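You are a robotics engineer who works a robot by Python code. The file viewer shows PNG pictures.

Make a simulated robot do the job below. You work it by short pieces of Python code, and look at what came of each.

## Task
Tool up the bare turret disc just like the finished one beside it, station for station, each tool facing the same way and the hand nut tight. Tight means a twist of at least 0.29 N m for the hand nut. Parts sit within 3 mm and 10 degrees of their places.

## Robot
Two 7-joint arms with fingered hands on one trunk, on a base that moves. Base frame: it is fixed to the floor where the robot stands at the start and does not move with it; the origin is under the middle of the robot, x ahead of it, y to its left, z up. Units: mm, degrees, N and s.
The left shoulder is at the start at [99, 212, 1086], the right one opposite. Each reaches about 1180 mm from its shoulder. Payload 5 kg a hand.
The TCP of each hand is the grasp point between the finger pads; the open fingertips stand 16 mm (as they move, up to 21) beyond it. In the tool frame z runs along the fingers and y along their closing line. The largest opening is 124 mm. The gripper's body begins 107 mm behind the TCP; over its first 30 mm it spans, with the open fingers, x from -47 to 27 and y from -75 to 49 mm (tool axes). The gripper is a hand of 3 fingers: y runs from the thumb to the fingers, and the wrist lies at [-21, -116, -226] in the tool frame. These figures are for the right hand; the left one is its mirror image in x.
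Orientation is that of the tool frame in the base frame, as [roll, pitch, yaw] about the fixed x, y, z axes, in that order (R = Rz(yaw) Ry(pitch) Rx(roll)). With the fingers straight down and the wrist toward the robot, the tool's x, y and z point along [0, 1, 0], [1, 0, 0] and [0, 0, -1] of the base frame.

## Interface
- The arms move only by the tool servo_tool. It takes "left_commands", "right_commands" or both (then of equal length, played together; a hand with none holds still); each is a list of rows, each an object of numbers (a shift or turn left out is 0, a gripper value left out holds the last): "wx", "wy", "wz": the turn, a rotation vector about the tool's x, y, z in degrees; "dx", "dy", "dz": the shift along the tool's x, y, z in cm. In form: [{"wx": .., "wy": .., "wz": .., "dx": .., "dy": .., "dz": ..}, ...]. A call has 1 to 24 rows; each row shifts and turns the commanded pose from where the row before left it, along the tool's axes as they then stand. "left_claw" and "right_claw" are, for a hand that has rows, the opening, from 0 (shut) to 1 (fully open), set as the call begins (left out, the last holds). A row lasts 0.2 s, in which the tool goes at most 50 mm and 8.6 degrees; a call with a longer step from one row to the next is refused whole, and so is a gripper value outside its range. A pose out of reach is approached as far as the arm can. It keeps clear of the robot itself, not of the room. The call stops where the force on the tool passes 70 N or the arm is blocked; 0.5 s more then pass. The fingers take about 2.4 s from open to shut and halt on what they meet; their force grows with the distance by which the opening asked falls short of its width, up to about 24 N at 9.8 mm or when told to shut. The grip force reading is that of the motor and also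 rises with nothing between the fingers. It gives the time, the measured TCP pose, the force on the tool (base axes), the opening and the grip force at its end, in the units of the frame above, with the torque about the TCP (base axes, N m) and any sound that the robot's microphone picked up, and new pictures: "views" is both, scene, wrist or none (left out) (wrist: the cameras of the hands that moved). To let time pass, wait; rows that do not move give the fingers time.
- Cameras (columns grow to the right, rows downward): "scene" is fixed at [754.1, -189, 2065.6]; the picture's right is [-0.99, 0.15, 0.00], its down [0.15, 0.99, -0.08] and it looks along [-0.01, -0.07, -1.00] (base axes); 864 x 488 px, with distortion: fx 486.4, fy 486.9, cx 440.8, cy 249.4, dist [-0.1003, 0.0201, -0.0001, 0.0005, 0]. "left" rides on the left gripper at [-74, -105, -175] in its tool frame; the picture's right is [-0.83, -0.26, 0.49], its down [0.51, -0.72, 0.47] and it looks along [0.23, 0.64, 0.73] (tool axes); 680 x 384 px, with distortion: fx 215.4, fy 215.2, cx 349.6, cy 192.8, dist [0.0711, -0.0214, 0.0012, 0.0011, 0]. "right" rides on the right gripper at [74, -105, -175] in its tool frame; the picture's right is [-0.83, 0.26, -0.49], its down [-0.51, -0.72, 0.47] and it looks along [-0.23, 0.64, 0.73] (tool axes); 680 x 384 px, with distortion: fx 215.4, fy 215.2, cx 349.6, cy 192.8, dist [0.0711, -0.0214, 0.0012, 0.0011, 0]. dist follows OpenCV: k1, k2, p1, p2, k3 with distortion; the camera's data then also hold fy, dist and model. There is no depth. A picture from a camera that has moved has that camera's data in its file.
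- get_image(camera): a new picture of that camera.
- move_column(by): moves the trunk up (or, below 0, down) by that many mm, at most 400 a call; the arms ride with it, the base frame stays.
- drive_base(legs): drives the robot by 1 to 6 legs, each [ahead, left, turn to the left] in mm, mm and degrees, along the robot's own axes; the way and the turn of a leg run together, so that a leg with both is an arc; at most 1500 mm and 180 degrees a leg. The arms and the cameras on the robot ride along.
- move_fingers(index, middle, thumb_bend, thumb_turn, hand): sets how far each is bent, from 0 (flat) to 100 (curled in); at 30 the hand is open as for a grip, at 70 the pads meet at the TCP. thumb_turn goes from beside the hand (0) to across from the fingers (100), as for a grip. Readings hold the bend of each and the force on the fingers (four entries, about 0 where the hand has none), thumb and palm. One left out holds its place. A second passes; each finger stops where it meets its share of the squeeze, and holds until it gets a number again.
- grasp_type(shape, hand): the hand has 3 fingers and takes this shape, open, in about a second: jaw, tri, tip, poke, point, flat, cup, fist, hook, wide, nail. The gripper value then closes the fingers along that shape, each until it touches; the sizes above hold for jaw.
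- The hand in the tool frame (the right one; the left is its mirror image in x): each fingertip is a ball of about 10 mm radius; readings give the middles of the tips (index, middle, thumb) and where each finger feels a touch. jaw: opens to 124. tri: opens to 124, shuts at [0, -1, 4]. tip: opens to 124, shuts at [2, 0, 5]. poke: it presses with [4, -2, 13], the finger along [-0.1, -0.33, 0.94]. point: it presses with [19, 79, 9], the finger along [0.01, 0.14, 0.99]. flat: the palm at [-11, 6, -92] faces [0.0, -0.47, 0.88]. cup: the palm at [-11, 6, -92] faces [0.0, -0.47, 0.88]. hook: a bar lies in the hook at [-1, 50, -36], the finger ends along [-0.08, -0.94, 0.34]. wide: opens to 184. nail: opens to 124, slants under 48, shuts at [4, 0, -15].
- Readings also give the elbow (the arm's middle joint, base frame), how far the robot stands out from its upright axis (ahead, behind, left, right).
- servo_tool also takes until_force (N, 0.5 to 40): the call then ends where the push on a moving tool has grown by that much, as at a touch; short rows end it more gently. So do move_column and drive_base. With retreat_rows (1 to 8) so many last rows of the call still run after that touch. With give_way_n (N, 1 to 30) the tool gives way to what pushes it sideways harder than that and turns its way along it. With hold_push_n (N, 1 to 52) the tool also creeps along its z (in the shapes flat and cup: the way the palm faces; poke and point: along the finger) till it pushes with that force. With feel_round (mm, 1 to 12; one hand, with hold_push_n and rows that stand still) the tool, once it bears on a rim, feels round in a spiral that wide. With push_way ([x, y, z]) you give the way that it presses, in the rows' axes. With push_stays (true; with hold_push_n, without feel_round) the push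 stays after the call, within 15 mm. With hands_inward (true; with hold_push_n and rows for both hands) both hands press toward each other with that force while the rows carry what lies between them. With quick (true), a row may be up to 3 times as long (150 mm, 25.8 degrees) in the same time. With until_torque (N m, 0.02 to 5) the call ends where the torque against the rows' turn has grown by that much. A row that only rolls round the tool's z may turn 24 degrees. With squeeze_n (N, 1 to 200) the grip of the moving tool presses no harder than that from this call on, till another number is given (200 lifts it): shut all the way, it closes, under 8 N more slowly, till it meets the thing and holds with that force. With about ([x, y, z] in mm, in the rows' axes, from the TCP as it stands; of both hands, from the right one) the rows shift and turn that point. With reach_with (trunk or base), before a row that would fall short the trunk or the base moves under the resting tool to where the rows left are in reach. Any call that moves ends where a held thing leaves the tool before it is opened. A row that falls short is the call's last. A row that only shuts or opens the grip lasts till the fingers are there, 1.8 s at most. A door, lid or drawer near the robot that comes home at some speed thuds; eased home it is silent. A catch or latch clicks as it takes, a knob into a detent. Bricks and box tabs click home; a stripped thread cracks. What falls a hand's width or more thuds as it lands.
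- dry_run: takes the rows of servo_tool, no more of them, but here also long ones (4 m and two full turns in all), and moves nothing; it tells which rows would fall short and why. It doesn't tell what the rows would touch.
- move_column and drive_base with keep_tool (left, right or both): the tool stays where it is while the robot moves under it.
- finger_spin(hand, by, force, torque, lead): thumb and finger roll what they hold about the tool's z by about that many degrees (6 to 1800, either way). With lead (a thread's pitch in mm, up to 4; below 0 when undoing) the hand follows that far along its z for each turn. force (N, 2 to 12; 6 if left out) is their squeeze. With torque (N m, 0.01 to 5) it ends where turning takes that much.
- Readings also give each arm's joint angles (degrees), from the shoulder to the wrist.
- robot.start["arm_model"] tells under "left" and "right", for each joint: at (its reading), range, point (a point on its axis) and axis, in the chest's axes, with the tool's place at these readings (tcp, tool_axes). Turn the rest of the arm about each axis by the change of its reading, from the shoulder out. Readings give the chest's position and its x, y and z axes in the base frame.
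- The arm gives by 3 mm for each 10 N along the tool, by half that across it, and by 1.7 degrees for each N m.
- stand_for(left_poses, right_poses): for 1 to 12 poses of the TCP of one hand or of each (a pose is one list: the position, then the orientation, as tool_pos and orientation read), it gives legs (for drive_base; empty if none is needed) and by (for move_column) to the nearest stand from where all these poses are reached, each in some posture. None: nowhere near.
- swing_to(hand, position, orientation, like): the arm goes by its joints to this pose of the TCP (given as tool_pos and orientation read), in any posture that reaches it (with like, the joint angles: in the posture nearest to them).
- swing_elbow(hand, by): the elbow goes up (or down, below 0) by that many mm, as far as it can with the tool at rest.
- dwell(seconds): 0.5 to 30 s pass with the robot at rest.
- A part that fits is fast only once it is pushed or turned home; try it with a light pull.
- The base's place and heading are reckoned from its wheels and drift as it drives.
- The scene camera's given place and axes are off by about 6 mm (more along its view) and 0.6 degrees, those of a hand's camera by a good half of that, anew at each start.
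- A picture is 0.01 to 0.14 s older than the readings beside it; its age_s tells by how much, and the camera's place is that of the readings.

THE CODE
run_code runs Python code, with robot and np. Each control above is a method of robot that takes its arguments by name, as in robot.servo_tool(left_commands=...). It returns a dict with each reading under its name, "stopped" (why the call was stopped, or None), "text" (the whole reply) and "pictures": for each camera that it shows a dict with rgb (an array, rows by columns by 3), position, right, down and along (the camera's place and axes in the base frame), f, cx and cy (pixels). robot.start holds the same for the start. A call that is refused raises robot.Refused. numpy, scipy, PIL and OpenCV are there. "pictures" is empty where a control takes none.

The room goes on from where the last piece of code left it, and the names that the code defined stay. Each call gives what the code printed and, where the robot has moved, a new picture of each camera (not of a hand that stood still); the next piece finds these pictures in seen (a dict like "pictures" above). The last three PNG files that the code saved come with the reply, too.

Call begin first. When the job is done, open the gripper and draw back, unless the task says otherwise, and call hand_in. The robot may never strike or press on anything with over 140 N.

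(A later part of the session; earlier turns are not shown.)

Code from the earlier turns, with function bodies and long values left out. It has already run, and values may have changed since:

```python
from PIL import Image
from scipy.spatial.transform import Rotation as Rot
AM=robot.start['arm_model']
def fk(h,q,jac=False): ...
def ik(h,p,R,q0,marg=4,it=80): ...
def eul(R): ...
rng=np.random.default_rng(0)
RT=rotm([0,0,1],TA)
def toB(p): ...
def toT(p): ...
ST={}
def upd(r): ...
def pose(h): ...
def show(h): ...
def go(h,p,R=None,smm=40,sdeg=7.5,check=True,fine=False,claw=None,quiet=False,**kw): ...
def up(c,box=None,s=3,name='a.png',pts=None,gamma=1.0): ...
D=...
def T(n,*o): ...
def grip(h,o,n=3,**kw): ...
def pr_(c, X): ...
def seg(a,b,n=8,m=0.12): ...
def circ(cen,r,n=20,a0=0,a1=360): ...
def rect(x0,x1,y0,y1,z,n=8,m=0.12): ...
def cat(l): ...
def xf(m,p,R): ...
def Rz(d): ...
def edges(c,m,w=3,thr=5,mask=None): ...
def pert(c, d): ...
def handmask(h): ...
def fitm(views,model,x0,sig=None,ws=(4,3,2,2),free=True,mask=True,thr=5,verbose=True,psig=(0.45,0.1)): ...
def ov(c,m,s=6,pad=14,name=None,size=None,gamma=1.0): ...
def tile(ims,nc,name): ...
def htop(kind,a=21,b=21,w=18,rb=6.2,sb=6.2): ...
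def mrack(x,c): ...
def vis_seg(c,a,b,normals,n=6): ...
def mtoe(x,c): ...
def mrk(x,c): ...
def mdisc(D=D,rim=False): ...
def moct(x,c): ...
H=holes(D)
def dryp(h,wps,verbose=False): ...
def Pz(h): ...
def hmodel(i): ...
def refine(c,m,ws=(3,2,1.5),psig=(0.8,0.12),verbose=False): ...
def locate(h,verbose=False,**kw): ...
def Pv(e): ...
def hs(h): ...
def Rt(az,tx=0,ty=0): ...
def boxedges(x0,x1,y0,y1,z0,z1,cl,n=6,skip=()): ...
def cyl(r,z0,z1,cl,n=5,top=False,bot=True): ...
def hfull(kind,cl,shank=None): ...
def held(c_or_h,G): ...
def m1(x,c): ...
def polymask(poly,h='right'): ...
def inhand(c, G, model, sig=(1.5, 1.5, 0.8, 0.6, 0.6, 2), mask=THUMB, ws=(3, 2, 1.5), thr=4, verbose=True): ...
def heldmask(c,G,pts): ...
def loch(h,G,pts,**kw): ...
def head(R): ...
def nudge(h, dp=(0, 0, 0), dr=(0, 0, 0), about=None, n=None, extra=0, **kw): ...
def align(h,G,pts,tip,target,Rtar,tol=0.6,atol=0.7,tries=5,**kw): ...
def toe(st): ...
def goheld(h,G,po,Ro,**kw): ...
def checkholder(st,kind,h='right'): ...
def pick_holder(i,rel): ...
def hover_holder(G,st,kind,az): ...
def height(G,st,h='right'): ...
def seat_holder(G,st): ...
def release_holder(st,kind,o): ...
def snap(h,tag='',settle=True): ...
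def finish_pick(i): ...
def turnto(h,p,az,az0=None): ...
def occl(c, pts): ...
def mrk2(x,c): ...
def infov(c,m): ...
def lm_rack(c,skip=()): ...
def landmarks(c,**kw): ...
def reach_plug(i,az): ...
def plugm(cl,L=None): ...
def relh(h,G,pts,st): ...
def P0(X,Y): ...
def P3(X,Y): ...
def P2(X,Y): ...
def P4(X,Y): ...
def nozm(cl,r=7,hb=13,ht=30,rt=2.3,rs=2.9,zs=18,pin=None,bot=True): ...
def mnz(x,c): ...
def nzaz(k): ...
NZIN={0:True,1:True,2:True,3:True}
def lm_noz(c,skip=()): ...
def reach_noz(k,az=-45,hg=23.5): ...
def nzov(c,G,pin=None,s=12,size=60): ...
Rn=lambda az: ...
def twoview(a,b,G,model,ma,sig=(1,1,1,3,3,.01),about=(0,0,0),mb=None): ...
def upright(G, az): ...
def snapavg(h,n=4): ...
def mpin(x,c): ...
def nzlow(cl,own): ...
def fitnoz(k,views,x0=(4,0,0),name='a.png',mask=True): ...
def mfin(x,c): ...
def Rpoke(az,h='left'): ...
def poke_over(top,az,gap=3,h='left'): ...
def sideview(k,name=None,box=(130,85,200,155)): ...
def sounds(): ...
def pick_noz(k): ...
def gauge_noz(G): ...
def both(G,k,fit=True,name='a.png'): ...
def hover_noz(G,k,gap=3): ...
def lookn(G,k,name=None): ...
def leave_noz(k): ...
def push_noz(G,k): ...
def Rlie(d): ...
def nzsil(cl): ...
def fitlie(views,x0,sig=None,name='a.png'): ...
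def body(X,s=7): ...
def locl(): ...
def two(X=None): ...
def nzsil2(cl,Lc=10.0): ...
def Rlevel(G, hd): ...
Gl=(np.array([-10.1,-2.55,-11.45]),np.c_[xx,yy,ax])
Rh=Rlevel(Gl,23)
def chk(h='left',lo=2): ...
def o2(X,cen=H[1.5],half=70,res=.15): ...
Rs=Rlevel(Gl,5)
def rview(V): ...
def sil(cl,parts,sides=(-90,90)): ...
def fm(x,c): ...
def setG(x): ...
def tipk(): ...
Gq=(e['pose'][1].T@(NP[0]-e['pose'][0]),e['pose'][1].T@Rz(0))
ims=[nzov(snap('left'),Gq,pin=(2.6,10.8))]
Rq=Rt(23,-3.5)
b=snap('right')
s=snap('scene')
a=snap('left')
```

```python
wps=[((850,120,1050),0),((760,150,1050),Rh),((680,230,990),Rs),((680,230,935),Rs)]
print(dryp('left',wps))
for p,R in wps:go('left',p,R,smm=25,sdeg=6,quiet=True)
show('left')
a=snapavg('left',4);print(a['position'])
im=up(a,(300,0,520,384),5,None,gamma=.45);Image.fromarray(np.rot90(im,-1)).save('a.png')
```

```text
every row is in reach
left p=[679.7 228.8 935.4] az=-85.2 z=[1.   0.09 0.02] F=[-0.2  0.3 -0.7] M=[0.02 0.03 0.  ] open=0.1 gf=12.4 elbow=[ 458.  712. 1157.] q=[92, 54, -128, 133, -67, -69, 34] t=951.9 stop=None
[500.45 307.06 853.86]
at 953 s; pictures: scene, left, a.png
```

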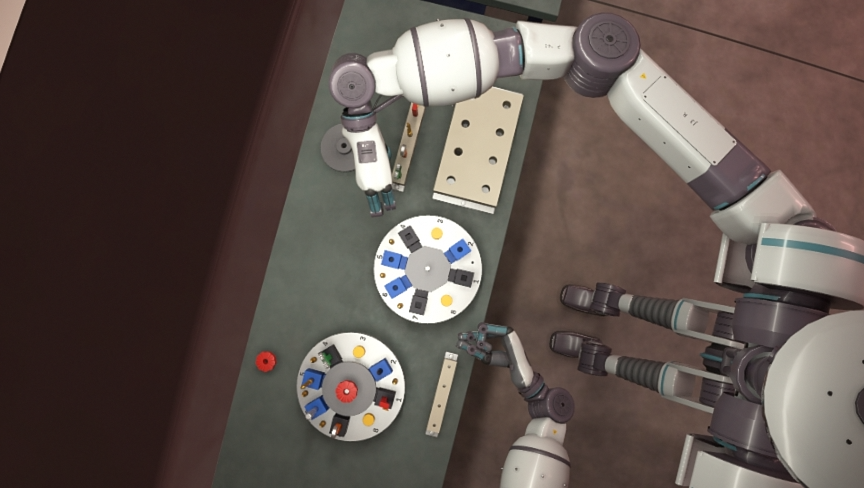

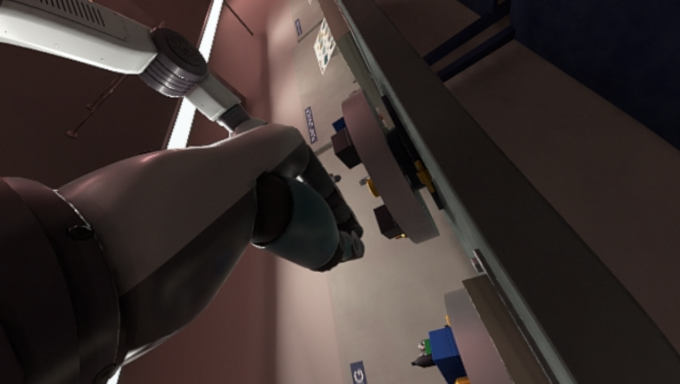

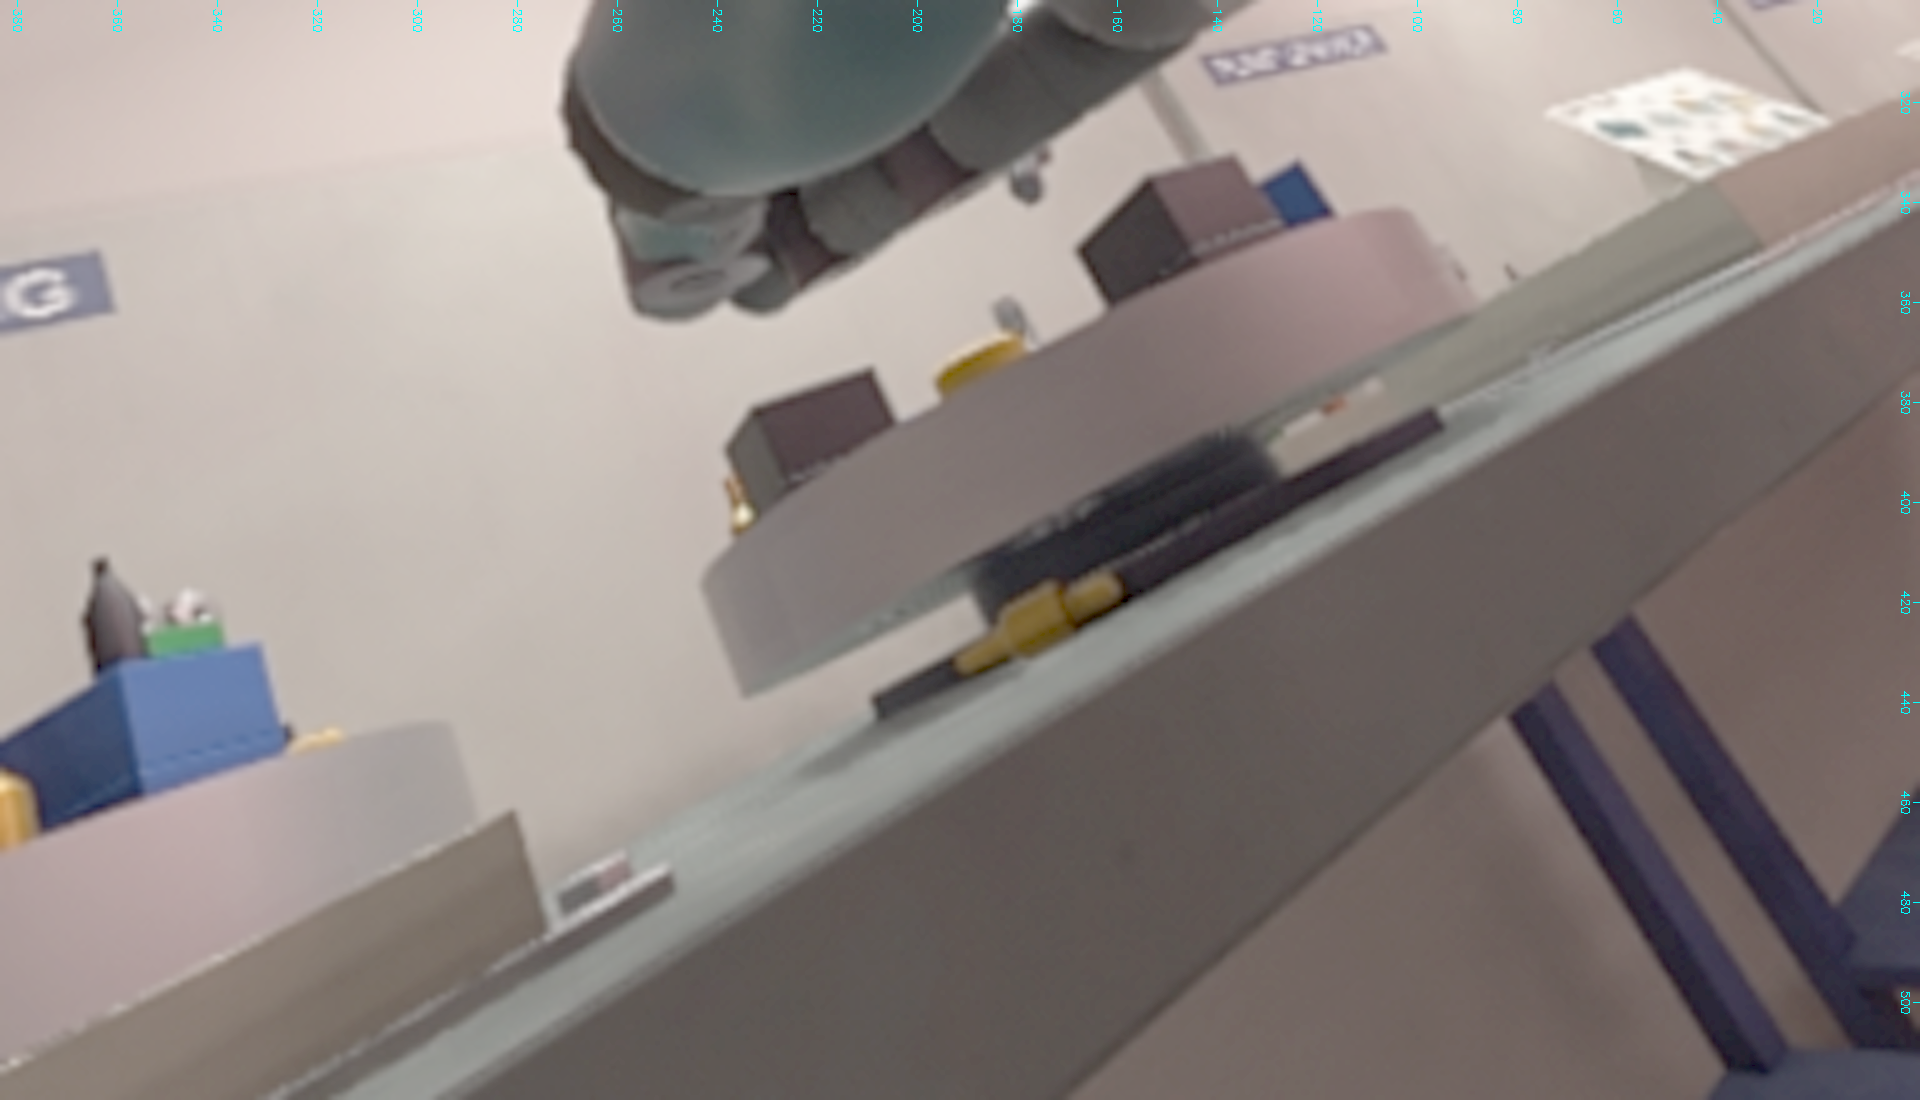

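```python
U=[a]
for p,hd in (((690,290,950),-10),((640,100,975),25),((640,100,950),25)):
    R=Rlevel(Gl,hd)
    if p[1]<200 and pose('left')[0][1]>200: go('left',(640,230,985),Rs,smm=20,quiet=True)
    go('left',p,R,smm=20,sdeg=6,until_force=5);U.append(snapavg('left',4));print(U[-1]['position'])
ims=[]
for c in U:
    uv=pr_(c,np.array([[712,165,847.]]))[0]
    ims.append(up(c,(uv[0]-50,uv[1]-55,uv[0]+40,uv[1]+55),8,None,gamma=.45))
tile(ims,2,'a.png')
```

```text
left p=[689.6 291.2 950.3] az=-99.9 z=[ 0.98 -0.17  0.03] F=[-0.6  0.7  0. ] M=[0.01 0.02 0.  ] open=0.1 gf=11.8 elbow=[ 354.  782. 1209.] q=[95, 70, -124, 129, -93, -44, 61] t=957.8 stop=None
[537.74 412.4  868.98]
left p=[639.1  98.5 977.1] az=-65.2 z=[0.91 0.42 0.03] F=[-0.6  0.6  0.3] M=[-0.02  0.01 -0.02] open=0.1 gf=12.0 elbow=[ 522.  530. 1004.] q=[74, 27, -108, 133, -54, -99, 2] t=965.8 stop=None
[445.38 109.44 895.68]
left p=[642.6  99.4 950.2] az=-65.1 z=[0.91 0.42 0.03] F=[-0.2  0.6 -0.5] M=[-0.02 -0.01  0.02] open=0.1 gf=11.8 elbow=[516. 535. 996.] q=[73, 27, -109, 131, -55, -98, 5] t=968.2 stop=None
[445.51 111.99 867.38]
at 969 s; pictures: scene, left, a.png
```

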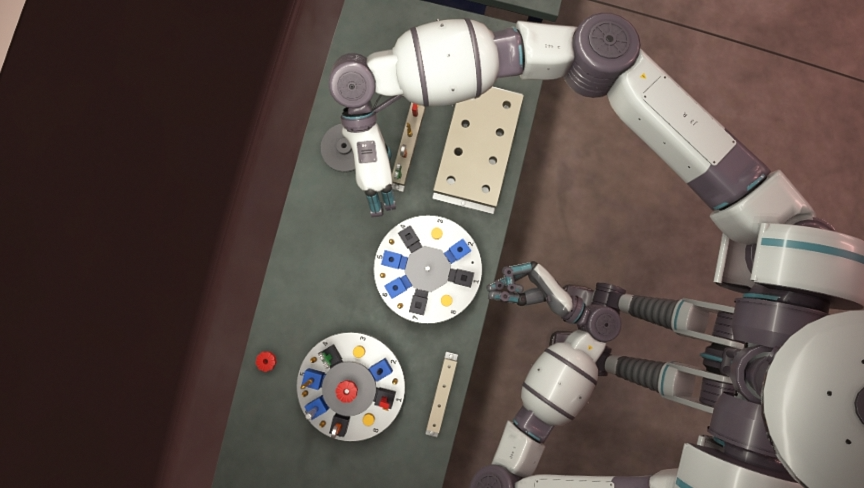

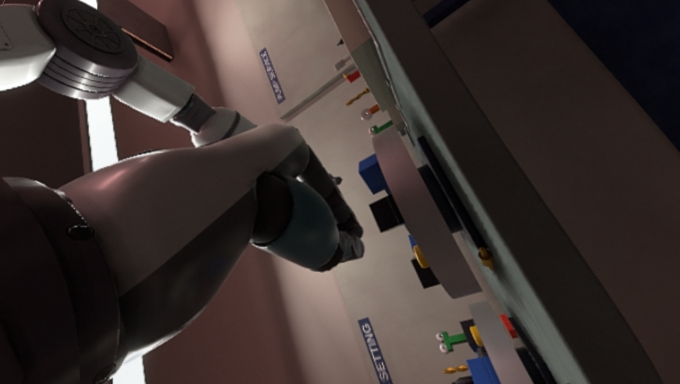

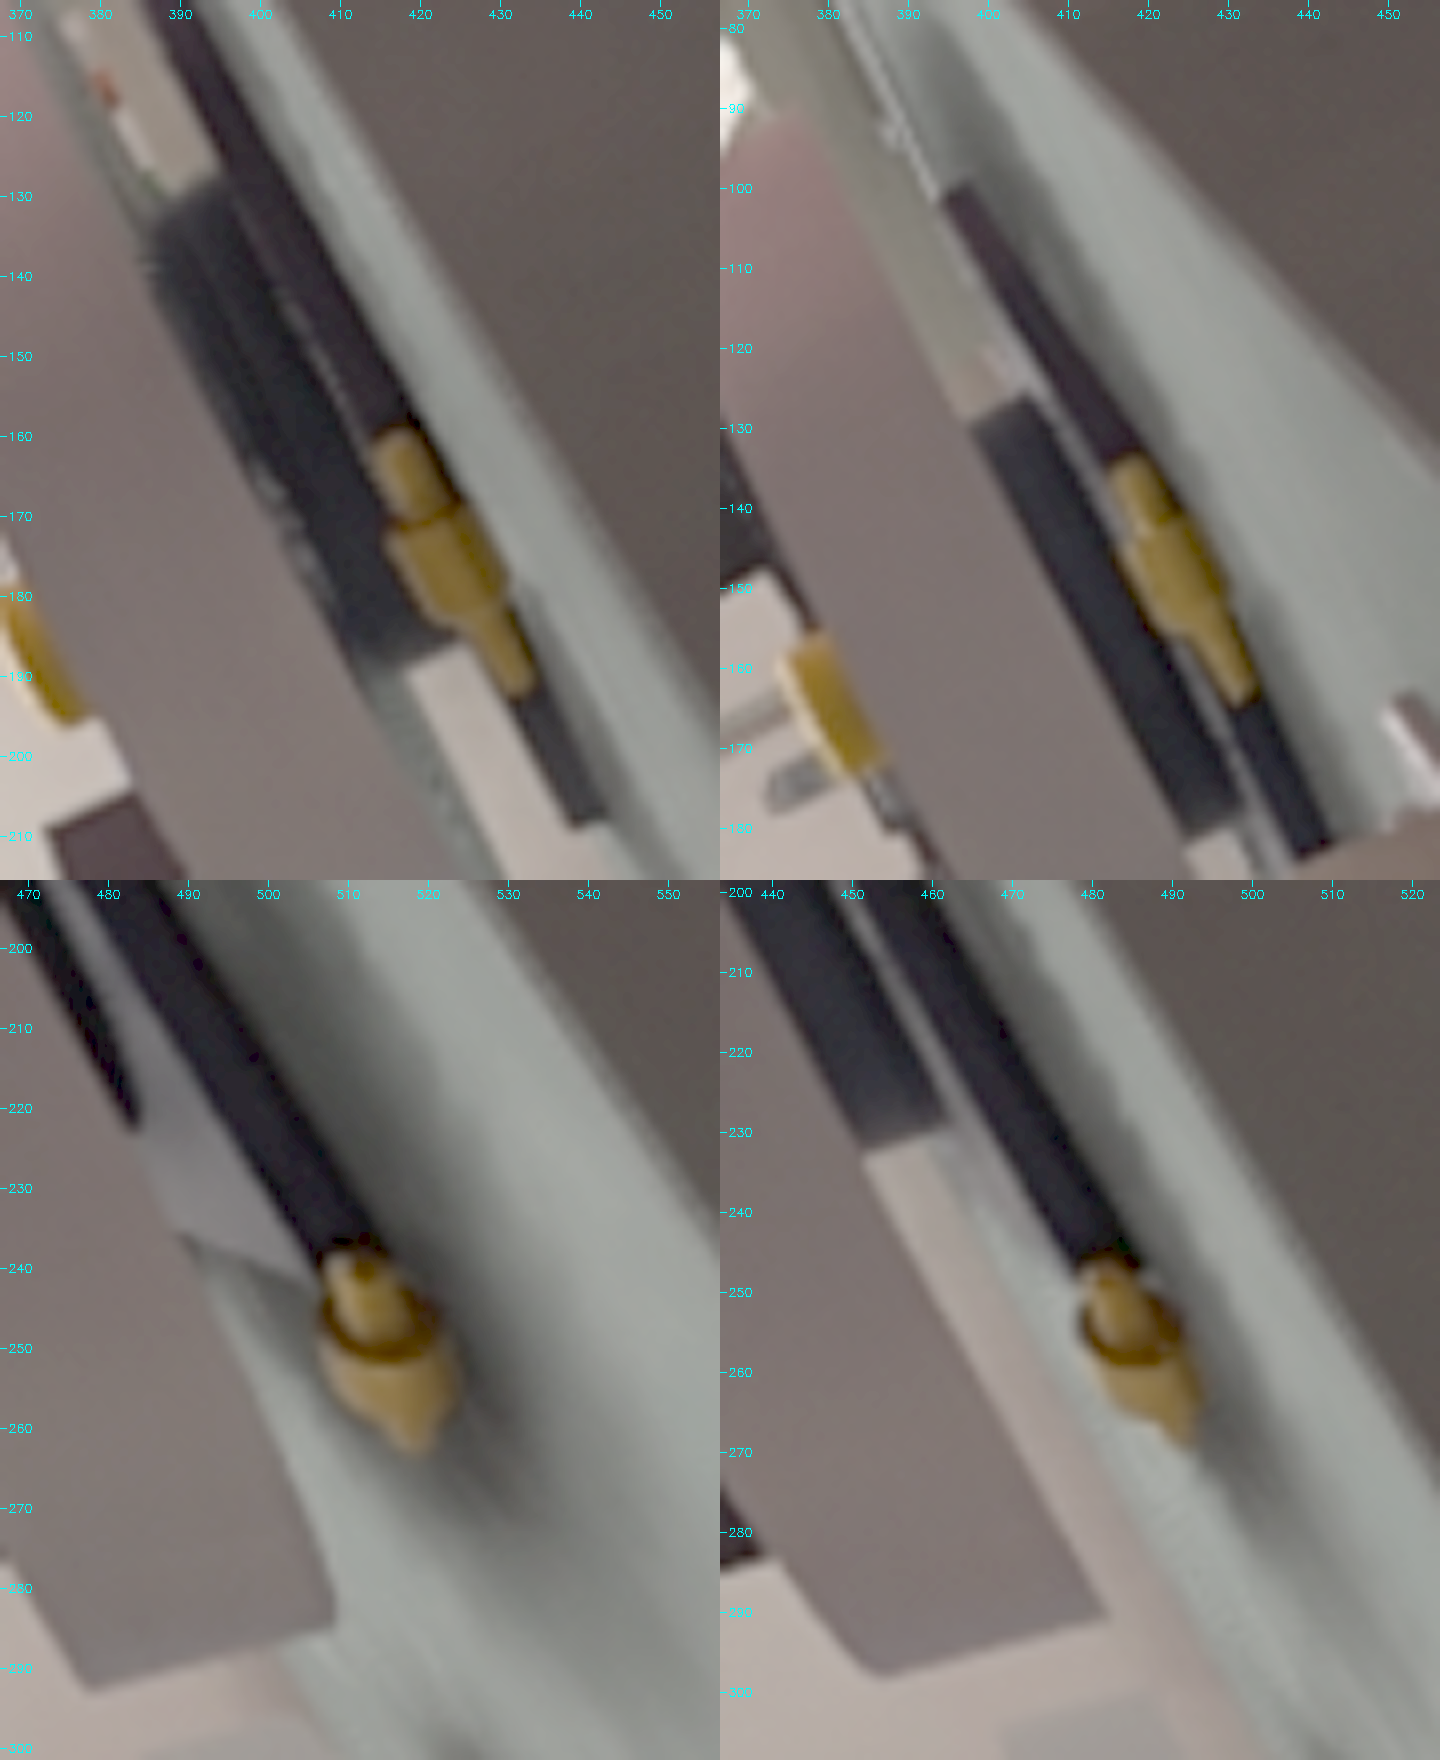

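```python
Pp=T('pin tip',(U[0],(416.2,159.0)),(U[1],(417.3,133.6)),(U[2],(510.3,239.5)),(U[3],(481.2,246.8)))
Ps=T('spout tip',(U[0],(432.3,192.3)),(U[1],(431.7,164.0)),(U[2],(518.5,261.5)),(U[3],(491.3,268)))
Pb=T('body bottom',(U[0],(420.6,169.0)),(U[1],(420.6,141.8)),(U[2],(513.3,245.3)),(U[3],(484.0,252.5)))
for P in(Pp,Pb,Ps):print('r',np.hypot(*(P[:2]-D[:2])).round(1),'ang',np.degrees(np.arctan2(*(P[:2]-D[:2])[::-1])).round(1))
print(np.linalg.norm(Ps-Pp),np.degrees(np.arctan2(*(Ps-Pp)[1::-1])))
def fu(x,c):
    cl=c['position']-[D[0],D[1],0];an=np.degrees(np.arctan2(cl[1],cl[0]))
    l=[circ((D[0],D[1],x[0]),129.65,24,an-60,an+60),circ((D[0],D[1],900.7),129.65,24,an-60,an+60)]
    for s in(-1,1):
        d=np.hypot(cl[0],cl[1]);q=Rz(an+s*np.degrees(np.arccos(129.65/d)))@[129.65,0,0]+[D[0],D[1],0];l.append(seg(q+[0,0,x[0]],q+[0,0,900.7],6))
    hw=x[1]
    m=cat([seg((-hw,-hw,z),(-hw,hw-25,z),8) for z in(x[2],840.7)])
    l.append(xf(m,(D[0],D[1],0),Rz(.62)))
    return cat(l)
x,cs=fitm(U,fu,[866,75,849],ws=(5,3,2),mask=True,psig=(1,.2))
tile([ov(c,fu(x,c),3,size=280,gamma=.5) for c in cs],2,'a.png')
```

```text
pin tip [717.3 157.9 847.3] 1.3
spout tip [750.5 187.8 847.4] 2.0
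body bottom [726.5 165.8 847.3] 1.5
r 110.0 ang 141.2
r 108.5 ang 134.9
r 112.0 ang 118.0
44.692467128326356 42.07551620954809
fit [866.62  72.56 850.1 ] sd [0.12 1.4  0.18] n 289 med|r| 0.15
at 969 s; pictures: a.png
```

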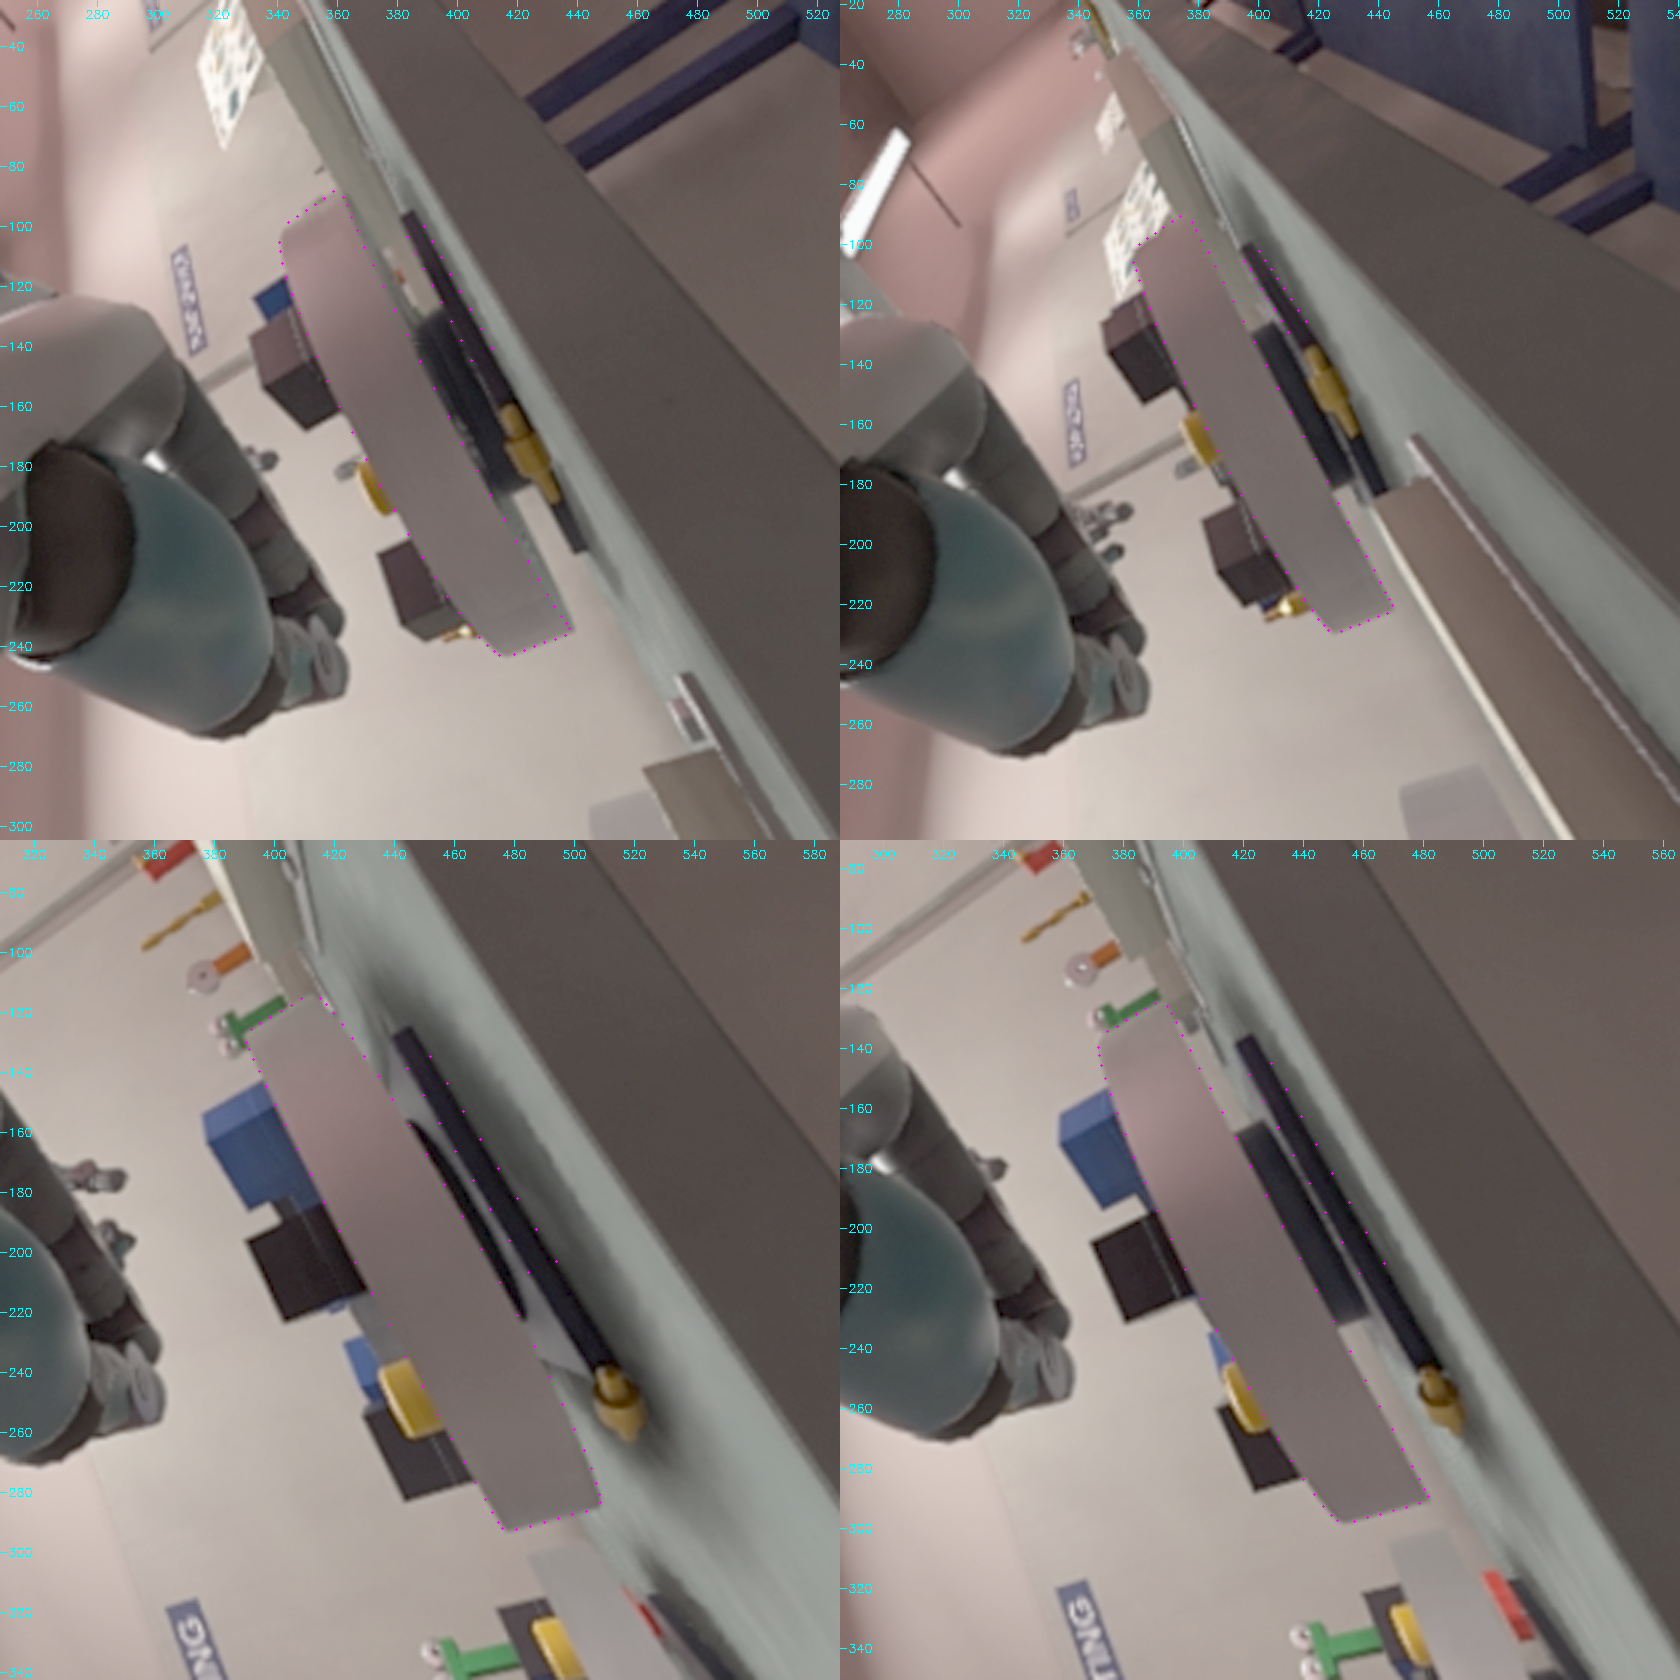

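```python
def Rfing(h,hd,roll,pitch=0):
    # roll 0: handshake (index on top); 90: palm up
    z=np.array([1.,0,0]);x=np.array([0,0,-1. if h=='left' else 1.]);R=np.c_[x,np.cross(z,x),z]
    s=-1 if h=='left' else 1
    return Rz(hd)@Rot.from_rotvec(np.radians([0,pitch,0])).as_matrix()@Rot.from_rotvec(np.radians([s*roll,0,0])).as_matrix()@R
for h in('left','right'):print(h,Rfing(h,0,90).round(1))
pl,Rl=pose('left')
for hd in(-45,-25):
  for roll in(90,60):
    R=Rfing('left',hd,roll);pk=np.array([-19,77,0.])
    p1=np.array([709,150,852.])-R@pk;p2=np.array([790,225,852.])-R@pk
    t=robot.stand_for(left_poses=[list(map(float,np.r_[toB(p),eul(RT@R)])) for p in(p1,p2)])
    print(hd,roll,p1.round(0),t['text'][:150])
```

```text
left [[ 0.  0.  1.]
 [-1.  0.  0.]
 [-0. -1.  0.]]
right [[ 0.  0.  1.]
 [-1. -0.  0.]
 [ 0. -1.  0.]]
-45 90 [696. 137. 929.] legs: []
by: 0.0
-45 60 [670. 111. 909.] legs: []
by: 0.0
-25 90 [701. 133. 929.] legs: []
by: 0.0
-25 60 [686. 100. 909.] legs: []
by: 0.0
at 971 s; pictures: scene
```

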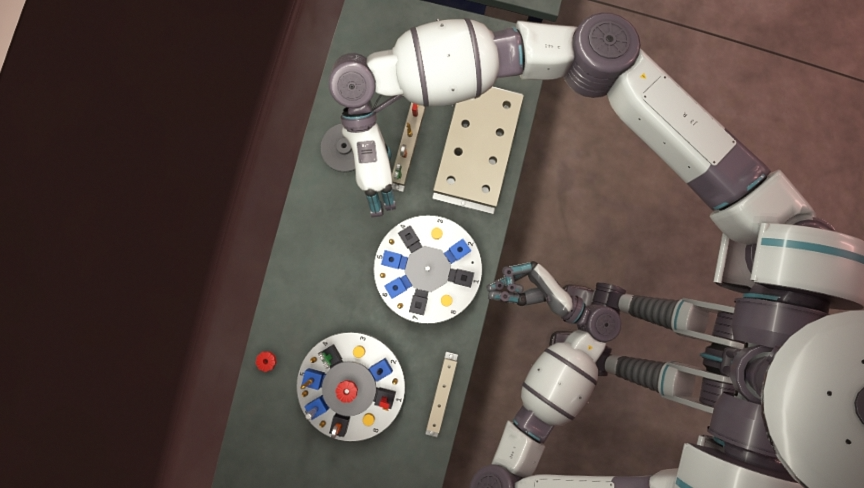

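```python
R9=Rfing('left',-40,90,2);pk=np.array([-19,77,0.])
pA=np.array([660,190,852.])-R9@pk;pB=np.array([709,150,852.])-R9@pk;pC=np.array([790,225,852.])-R9@pk
tail=[(pA+[0,0,100],R9),(pA,R9),(pB,R9),(pC,R9)]
print(1,dryp('left',[((660,160,1050),Rlevel(Gl,5)),((680,170,1060),Rfing('left',-15,135))]+tail))
print(2,dryp('left',[((760,150,1050),Rh),((850,120,1050),0),((720,200,1070),-60),((700,200,1070),Rfing('left',-30,-45,45)),((680,200,1070),Rfing('left',-40,20,10))]+tail))
```

```text
1 left hand would fall short: row 1, 2, 3, 4, 5, 6 (row 1: joint 4 at its end (1 is at the shoulder); short by 20.0 mm and 3.0 degrees; another posture of the arm reaches the last pose; with reach_with the robot looks for a place from which the rows are in reach) [0, 1, 1, 2, 2, 3, 4, 5]
2 left hand would fall short: row 10, 11, 12, 13, 14, 15, 16, 17, 18 (row 10: joint 4 at its end (1 is at the shoulder); short by 2.0 mm and 4.0 degrees; another posture of the arm reaches the last pose; with reach_with the robot looks for a place from which the rows are in reach) [0, 1, 1, 1, 1, 2, 2, 2, 3, 3, 3, 4, 4, 4, 5, 5, 5, 6, 7, 8]
at 973 s; pictures: scene
```

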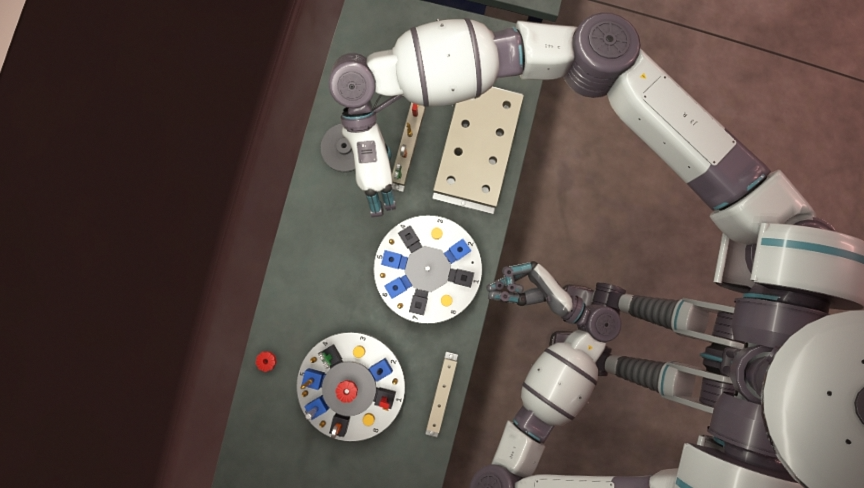

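```python
def sols(h,p,R,n=40,dz=0):
    C=np.array(ST['chest position'])+[0,0,dz];A=np.array(ST['chest axes']).T;rg=np.array(AM[h]['range']);out=[]
    for k in range(n):
        q,ok=ik(h,A.T@(toB(p)-C),A.T@(RT@R),rng.uniform(rg[:,0],rg[:,1]),it=50)
        if ok:
            pts=fk(h,q,True)[3];out.append((np.minimum(q-rg[:,0],rg[:,1]-q).min().round(0),q.round(0).astype(int).tolist(),toT(C+A@pts[3]).round(0).tolist()))
    return sorted(out,reverse=True)
for h,hd,roll in (('left',-40,90),('left',-60,90),('left',-40,45),('right',-30,90),('right',-10,90),('right',-10,60)):
    R=Rfing(h,hd,roll,2);pk=np.array([-19 if h=='left' else 19,77,0.])
    print(h,hd,roll)
    for s_ in sols(h,np.array([690,165,852.])-R@pk,R)[:3]:print('   ',s_)
```

```text
left -40 90
    (np.float64(5.0), [49, 49, -60, 139, 18, -58, -142], [341.0, 685.0, 993.0])
    (np.float64(5.0), [39, 45, -49, 139, 20, -61, -151], [302.0, 659.0, 948.0])
    (np.float64(5.0), [27, 35, -35, 139, 22, -66, -166], [241.0, 596.0, 885.0])
left -60 90
    (np.float64(10.0), [112, 55, -127, 134, 11, -24, -116], [476.0, 720.0, 1260.0])
    (np.float64(10.0), [110, 56, -125, 134, 13, -25, -119], [471.0, 723.0, 1252.0])
    (np.float64(10.0), [92, 60, -104, 134, 30, -29, -142], [426.0, 741.0, 1182.0])
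left -40 45
    (np.float64(9.0), [98, 27, -131, 135, -14, -96, -115], [597.0, 542.0, 1148.0])
    (np.float64(9.0), [94, 30, -128, 135, -16, -95, -119], [582.0, 558.0, 1129.0])
    (np.float64(9.0), [54, 40, -86, 135, -27, -81, -153], [384.0, 623.0, 955.0])
right -30 90
    (np.float64(16.0), [120, -4, -127, 114, -123, 99, 156], [667.0, -11.0, 1321.0])
    (np.float64(14.0), [125, -9, -131, 114, 62, -93, -20], [654.0, 24.0, 1364.0])
    (np.float64(12.0), [128, -11, -133, 114, 64, -90, -18], [647.0, 40.0, 1381.0])
right -10 90
    (np.float64(17.0), [120, 0, -130, 124, 41, -95, -32], [671.0, -51.0, 1325.0])
    (np.float64(17.0), [22, -6, -45, 124, 136, 90, 39], [210.0, -11.0, 812.0])
    (np.float64(11.0), [16, -12, -40, 124, 132, 84, 32], [162.0, 39.0, 823.0])
right -10 60
    (np.float64(13.0), [29, -7, -53, 110, 122, 102, 26], [262.0, 6.0, 820.0])
    (np.float64(10.0), [31, -6, -54, 110, 124, 105, 27], [277.0, -5.0, 820.0])
    (np.float64(10.0), [22, -13, -47, 110, -65, -94, -159], [207.0, 50.0, 826.0])
at 973 s; pictures: none, as the robot has not moved
```

```python
RP=Rfing('left',10,180,2)
go('left',(650,215,960),RP,smm=20,sdeg=6)
upd(robot.grasp_type(shape='point',hand='left'));upd(robot.dwell(seconds=1.5));hs('left');print(ST['left_bend'],ST['left_opening'])
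go('right',(830,200,1050),Rt(115,-25),smm=30,quiet=True)
go('right',(790,300,1000),Rt(120,-30),smm=25)
b=snapavg('right',2);up(b,(60,60,400,384),4,'a.png',gamma=.7);
```

```text
left p=[646.7 215.8 959.6] az=-79.8 z=[ 0.98  0.18 -0.04] F=[0.9 0.  0.2] M=[ 0.01 -0.01  0.  ] open=0.1 gf=11.9 elbow=[ 445.  712. 1125.] q=[85, 54, -118, 142, -55, -72, 16] t=977.0 stop=None
  fingers [0.1, 0.1, 0.0, 0.1, 0.0, 0.1] [[-17.9, 76.6, 0.0], [14.1, -8.7, -69.5], [-22.4, 37.3, -32.3]] [[-2.1, -1.0, 6.6], None, [-1.0, -6.2, 4.5]] | []
[28.0, 100.0, 100.0, 87.0] 118.7
right p=[ 789.2  299.3 1000.4] az=120.3 z=[-0.25  0.43 -0.86] F=[-0.   0.6  0.2] M=[ 0.   -0.01 -0.03] open=31.0 gf=0.1 elbow=[ 637. -221. 1162.] q=[96, 22, -82, 77, 141, -66, -82] t=984.0 stop=None
at 984 s; pictures: scene, right, left, a.png
```

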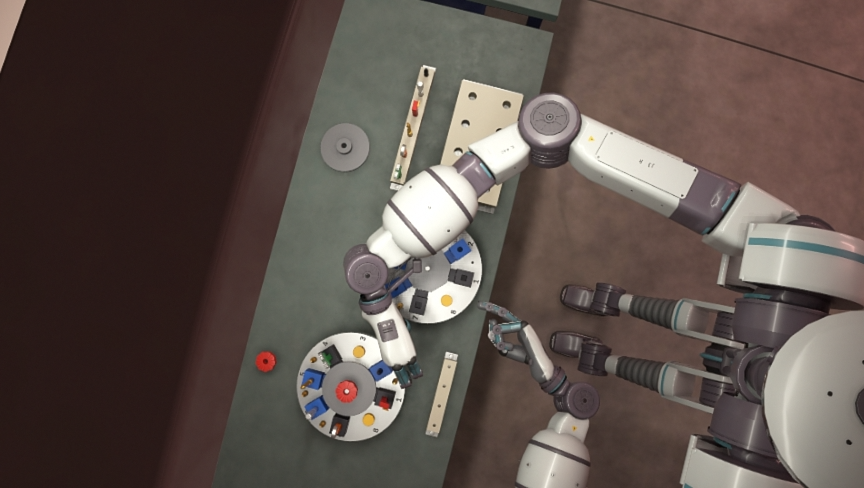

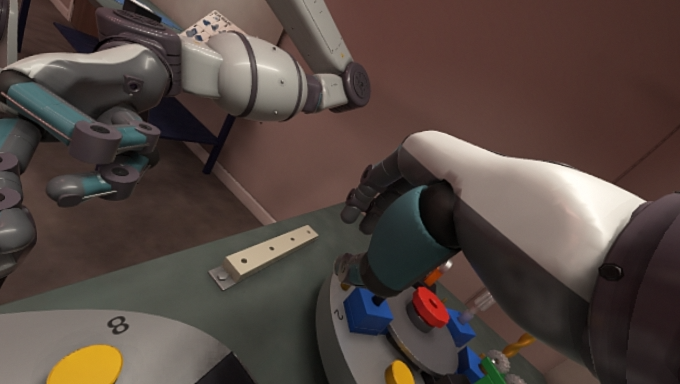

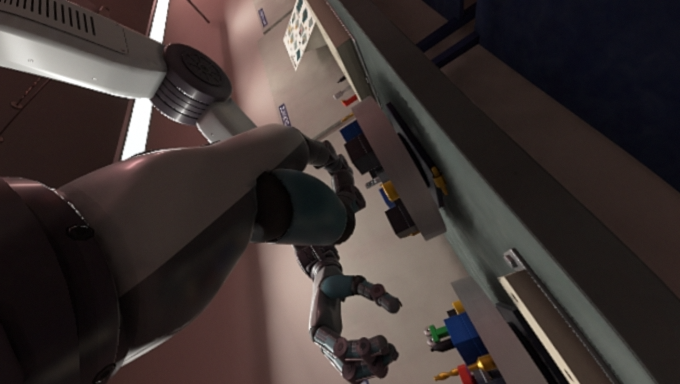

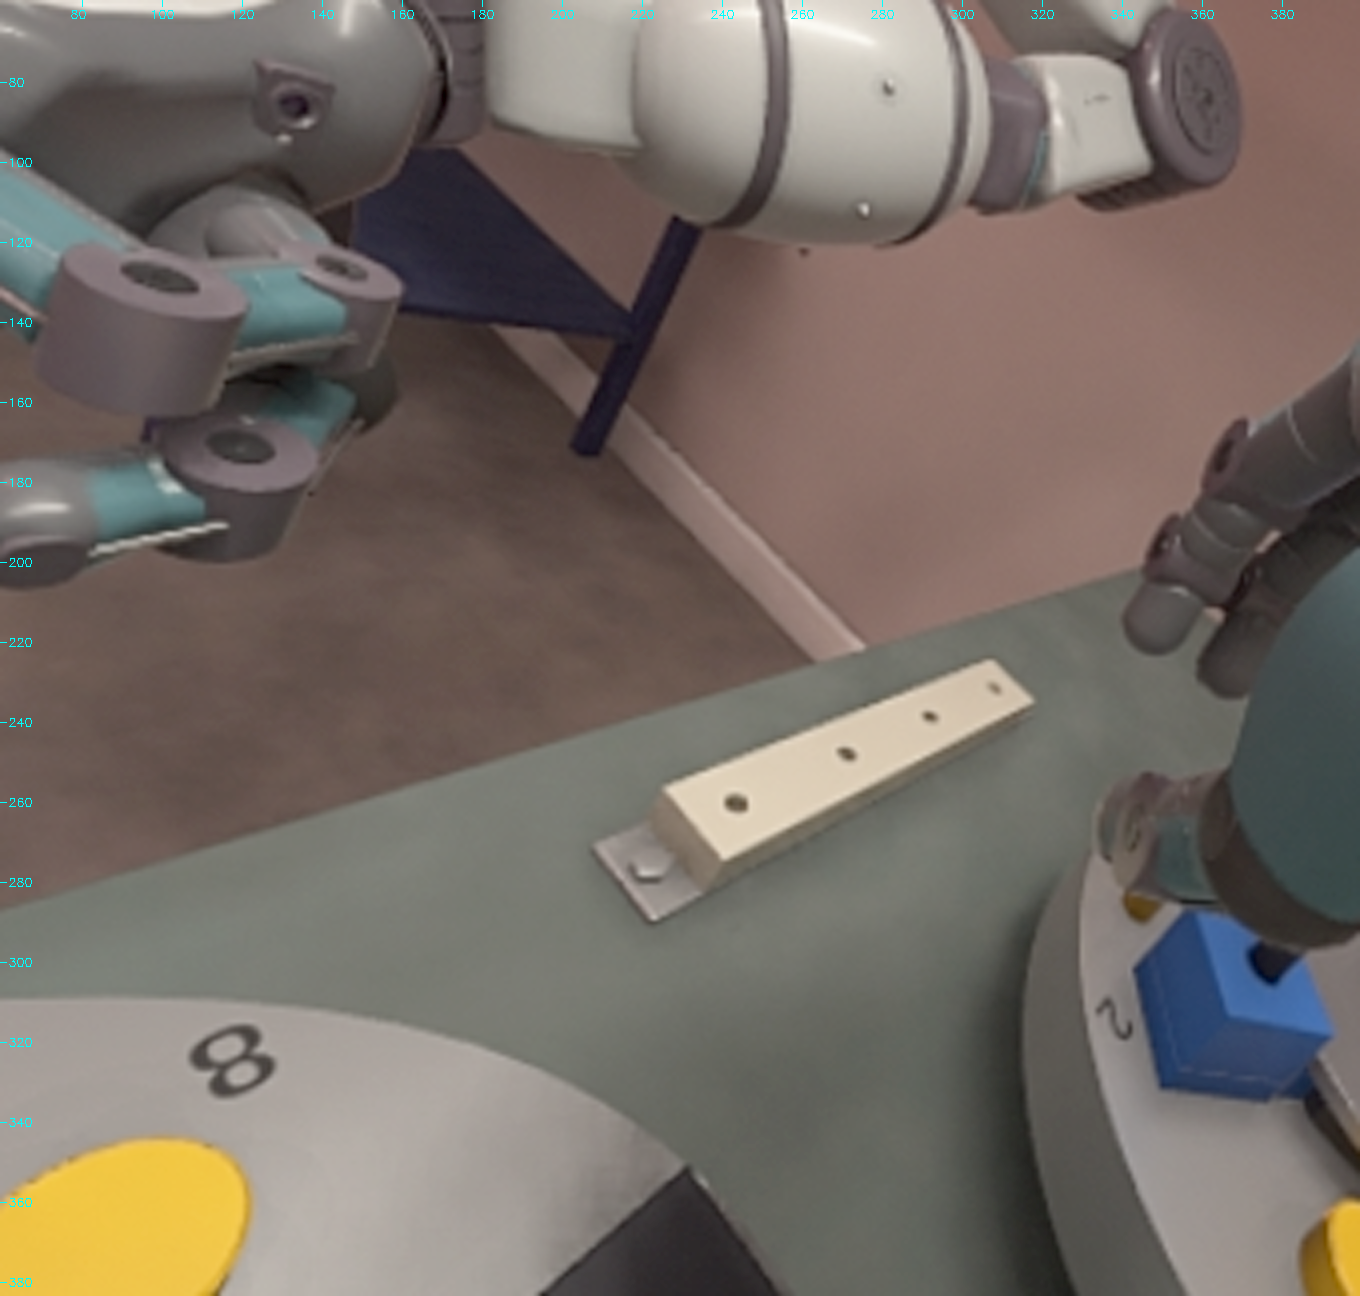

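```python
upd(robot.move_fingers(hand='left',thumb_bend=78,thumb_turn=100));upd(robot.dwell(seconds=1));hs('left')
def ball(i=0,h='left'):
    p,R=pose(h);return p+R@np.array(ST[h+'_fingertips'][i])
IX=np.array(ST['left_fingertips'][0])
def goball(X,R=RP,**kw):return go('left',np.array(X,float)-R@IX,R,**kw)
print(dryp('left',[(np.array(X)-RP@IX,RP) for X in((660,141,900),(660,141,852),(720,141,852),(700,190,852))]))
goball((660,141,890),smm=15);goball((660,141,865),smm=8,until_force=3);print(ball().round(1),ball(2).round(1))
r=nudge('left',(0,0,-18),n=12,until_force=1.5);show('left');hs('left');print(ball().round(1),ball(2).round(1))
go('right',(700,235,1010),Rt(110,-15),smm=20)
b=snapavg('right',2);b=refine(b,landmarks(b),verbose=True)
ov(b,np.array([ball(),ball(2),Pp,Ps]),5,pad=60,name='a.png',gamma=.7);
```

```text
fingers [0.0, 0.0, 0.0, 0.0, 0.0, 0.0] [[-17.9, 76.6, 0.0], [14.1, -8.7, -69.5], [-11.5, 13.0, -11.1]] [[-2.1, -1.0, 6.6], None, [-1.0, -6.2, 4.5]] | []
every row is in reach
left p=[648.7 216.3 906.6] az=-80.1 z=[ 0.98  0.17 -0.04] F=[ 0.  -0.1  0.7] M=[ 0.    0.02 -0.03] open=51.0 gf=0.0 elbow=[ 438.  701. 1106.] q=[81, 52, -119, 135, -60, -71, 20] t=988.0 stop=None
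left p=[645.8 217.2 883.2] az=-80.1 z=[ 0.98  0.17 -0.04] F=[0.4 0.2 0.6] M=[-0.    0.06  0.  ] open=51.0 gf=0.0 elbow=[ 442.  695. 1091.] q=[80, 51, -120, 133, -62, -72, 22] t=989.4 stop=None
[658.4 141.6 865.1] [637.3 202.3 872.7]
left p=[648.1 216.9 867.3] az=-80.2 z=[ 0.98  0.17 -0.04] F=[0.1 0.  2.1] M=[-0.07  0.01  0.01] open=51.2 gf=1.2 elbow=[ 444.  689. 1088.] q=[79, 50, -120, 131, -63, -72, 23] t=992.6 stop=stopped in row 12 (left hand): the force on the tool changed by as much as was asked; the commanded pose now lies on the row's line, as far along as the tool got
  fingers [1.2, 0.0, 0.0, 0.0, 0.1, 0.0] [[-17.8, 77.9, 0.0], [14.1, -8.7, -69.5], [-10.8, 13.2, -10.6]] [[-27.7, 74.9, -21.5], None, None] | ["stopped in row 12 (left hand): the force on the tool changed by as much as was asked; the commanded pose now lies on the row's line, as far along as the tool got"]
[660.7 140.1 849.4] [639.5 202.1 856.9]
right p=[ 699.9  232.6 1012.1] az=110.0 z=[-0.09  0.24 -0.96] F=[-0.1 -0.3  1. ] M=[ 0.01 -0.05 -0.01] open=31.0 gf=0.2 elbow=[ 608. -325. 1244.] q=[107, 36, -94, 106, 125, -48, -56] t=994.3 stop=None
refine d [-0.47 -0.69 -0.89 -0.01  0.03 -0.  ] sd [0.39 0.44 0.65 0.12 0.11 0.11] (20, 0.22)
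at 995 s; pictures: scene, right, left, a.png
```

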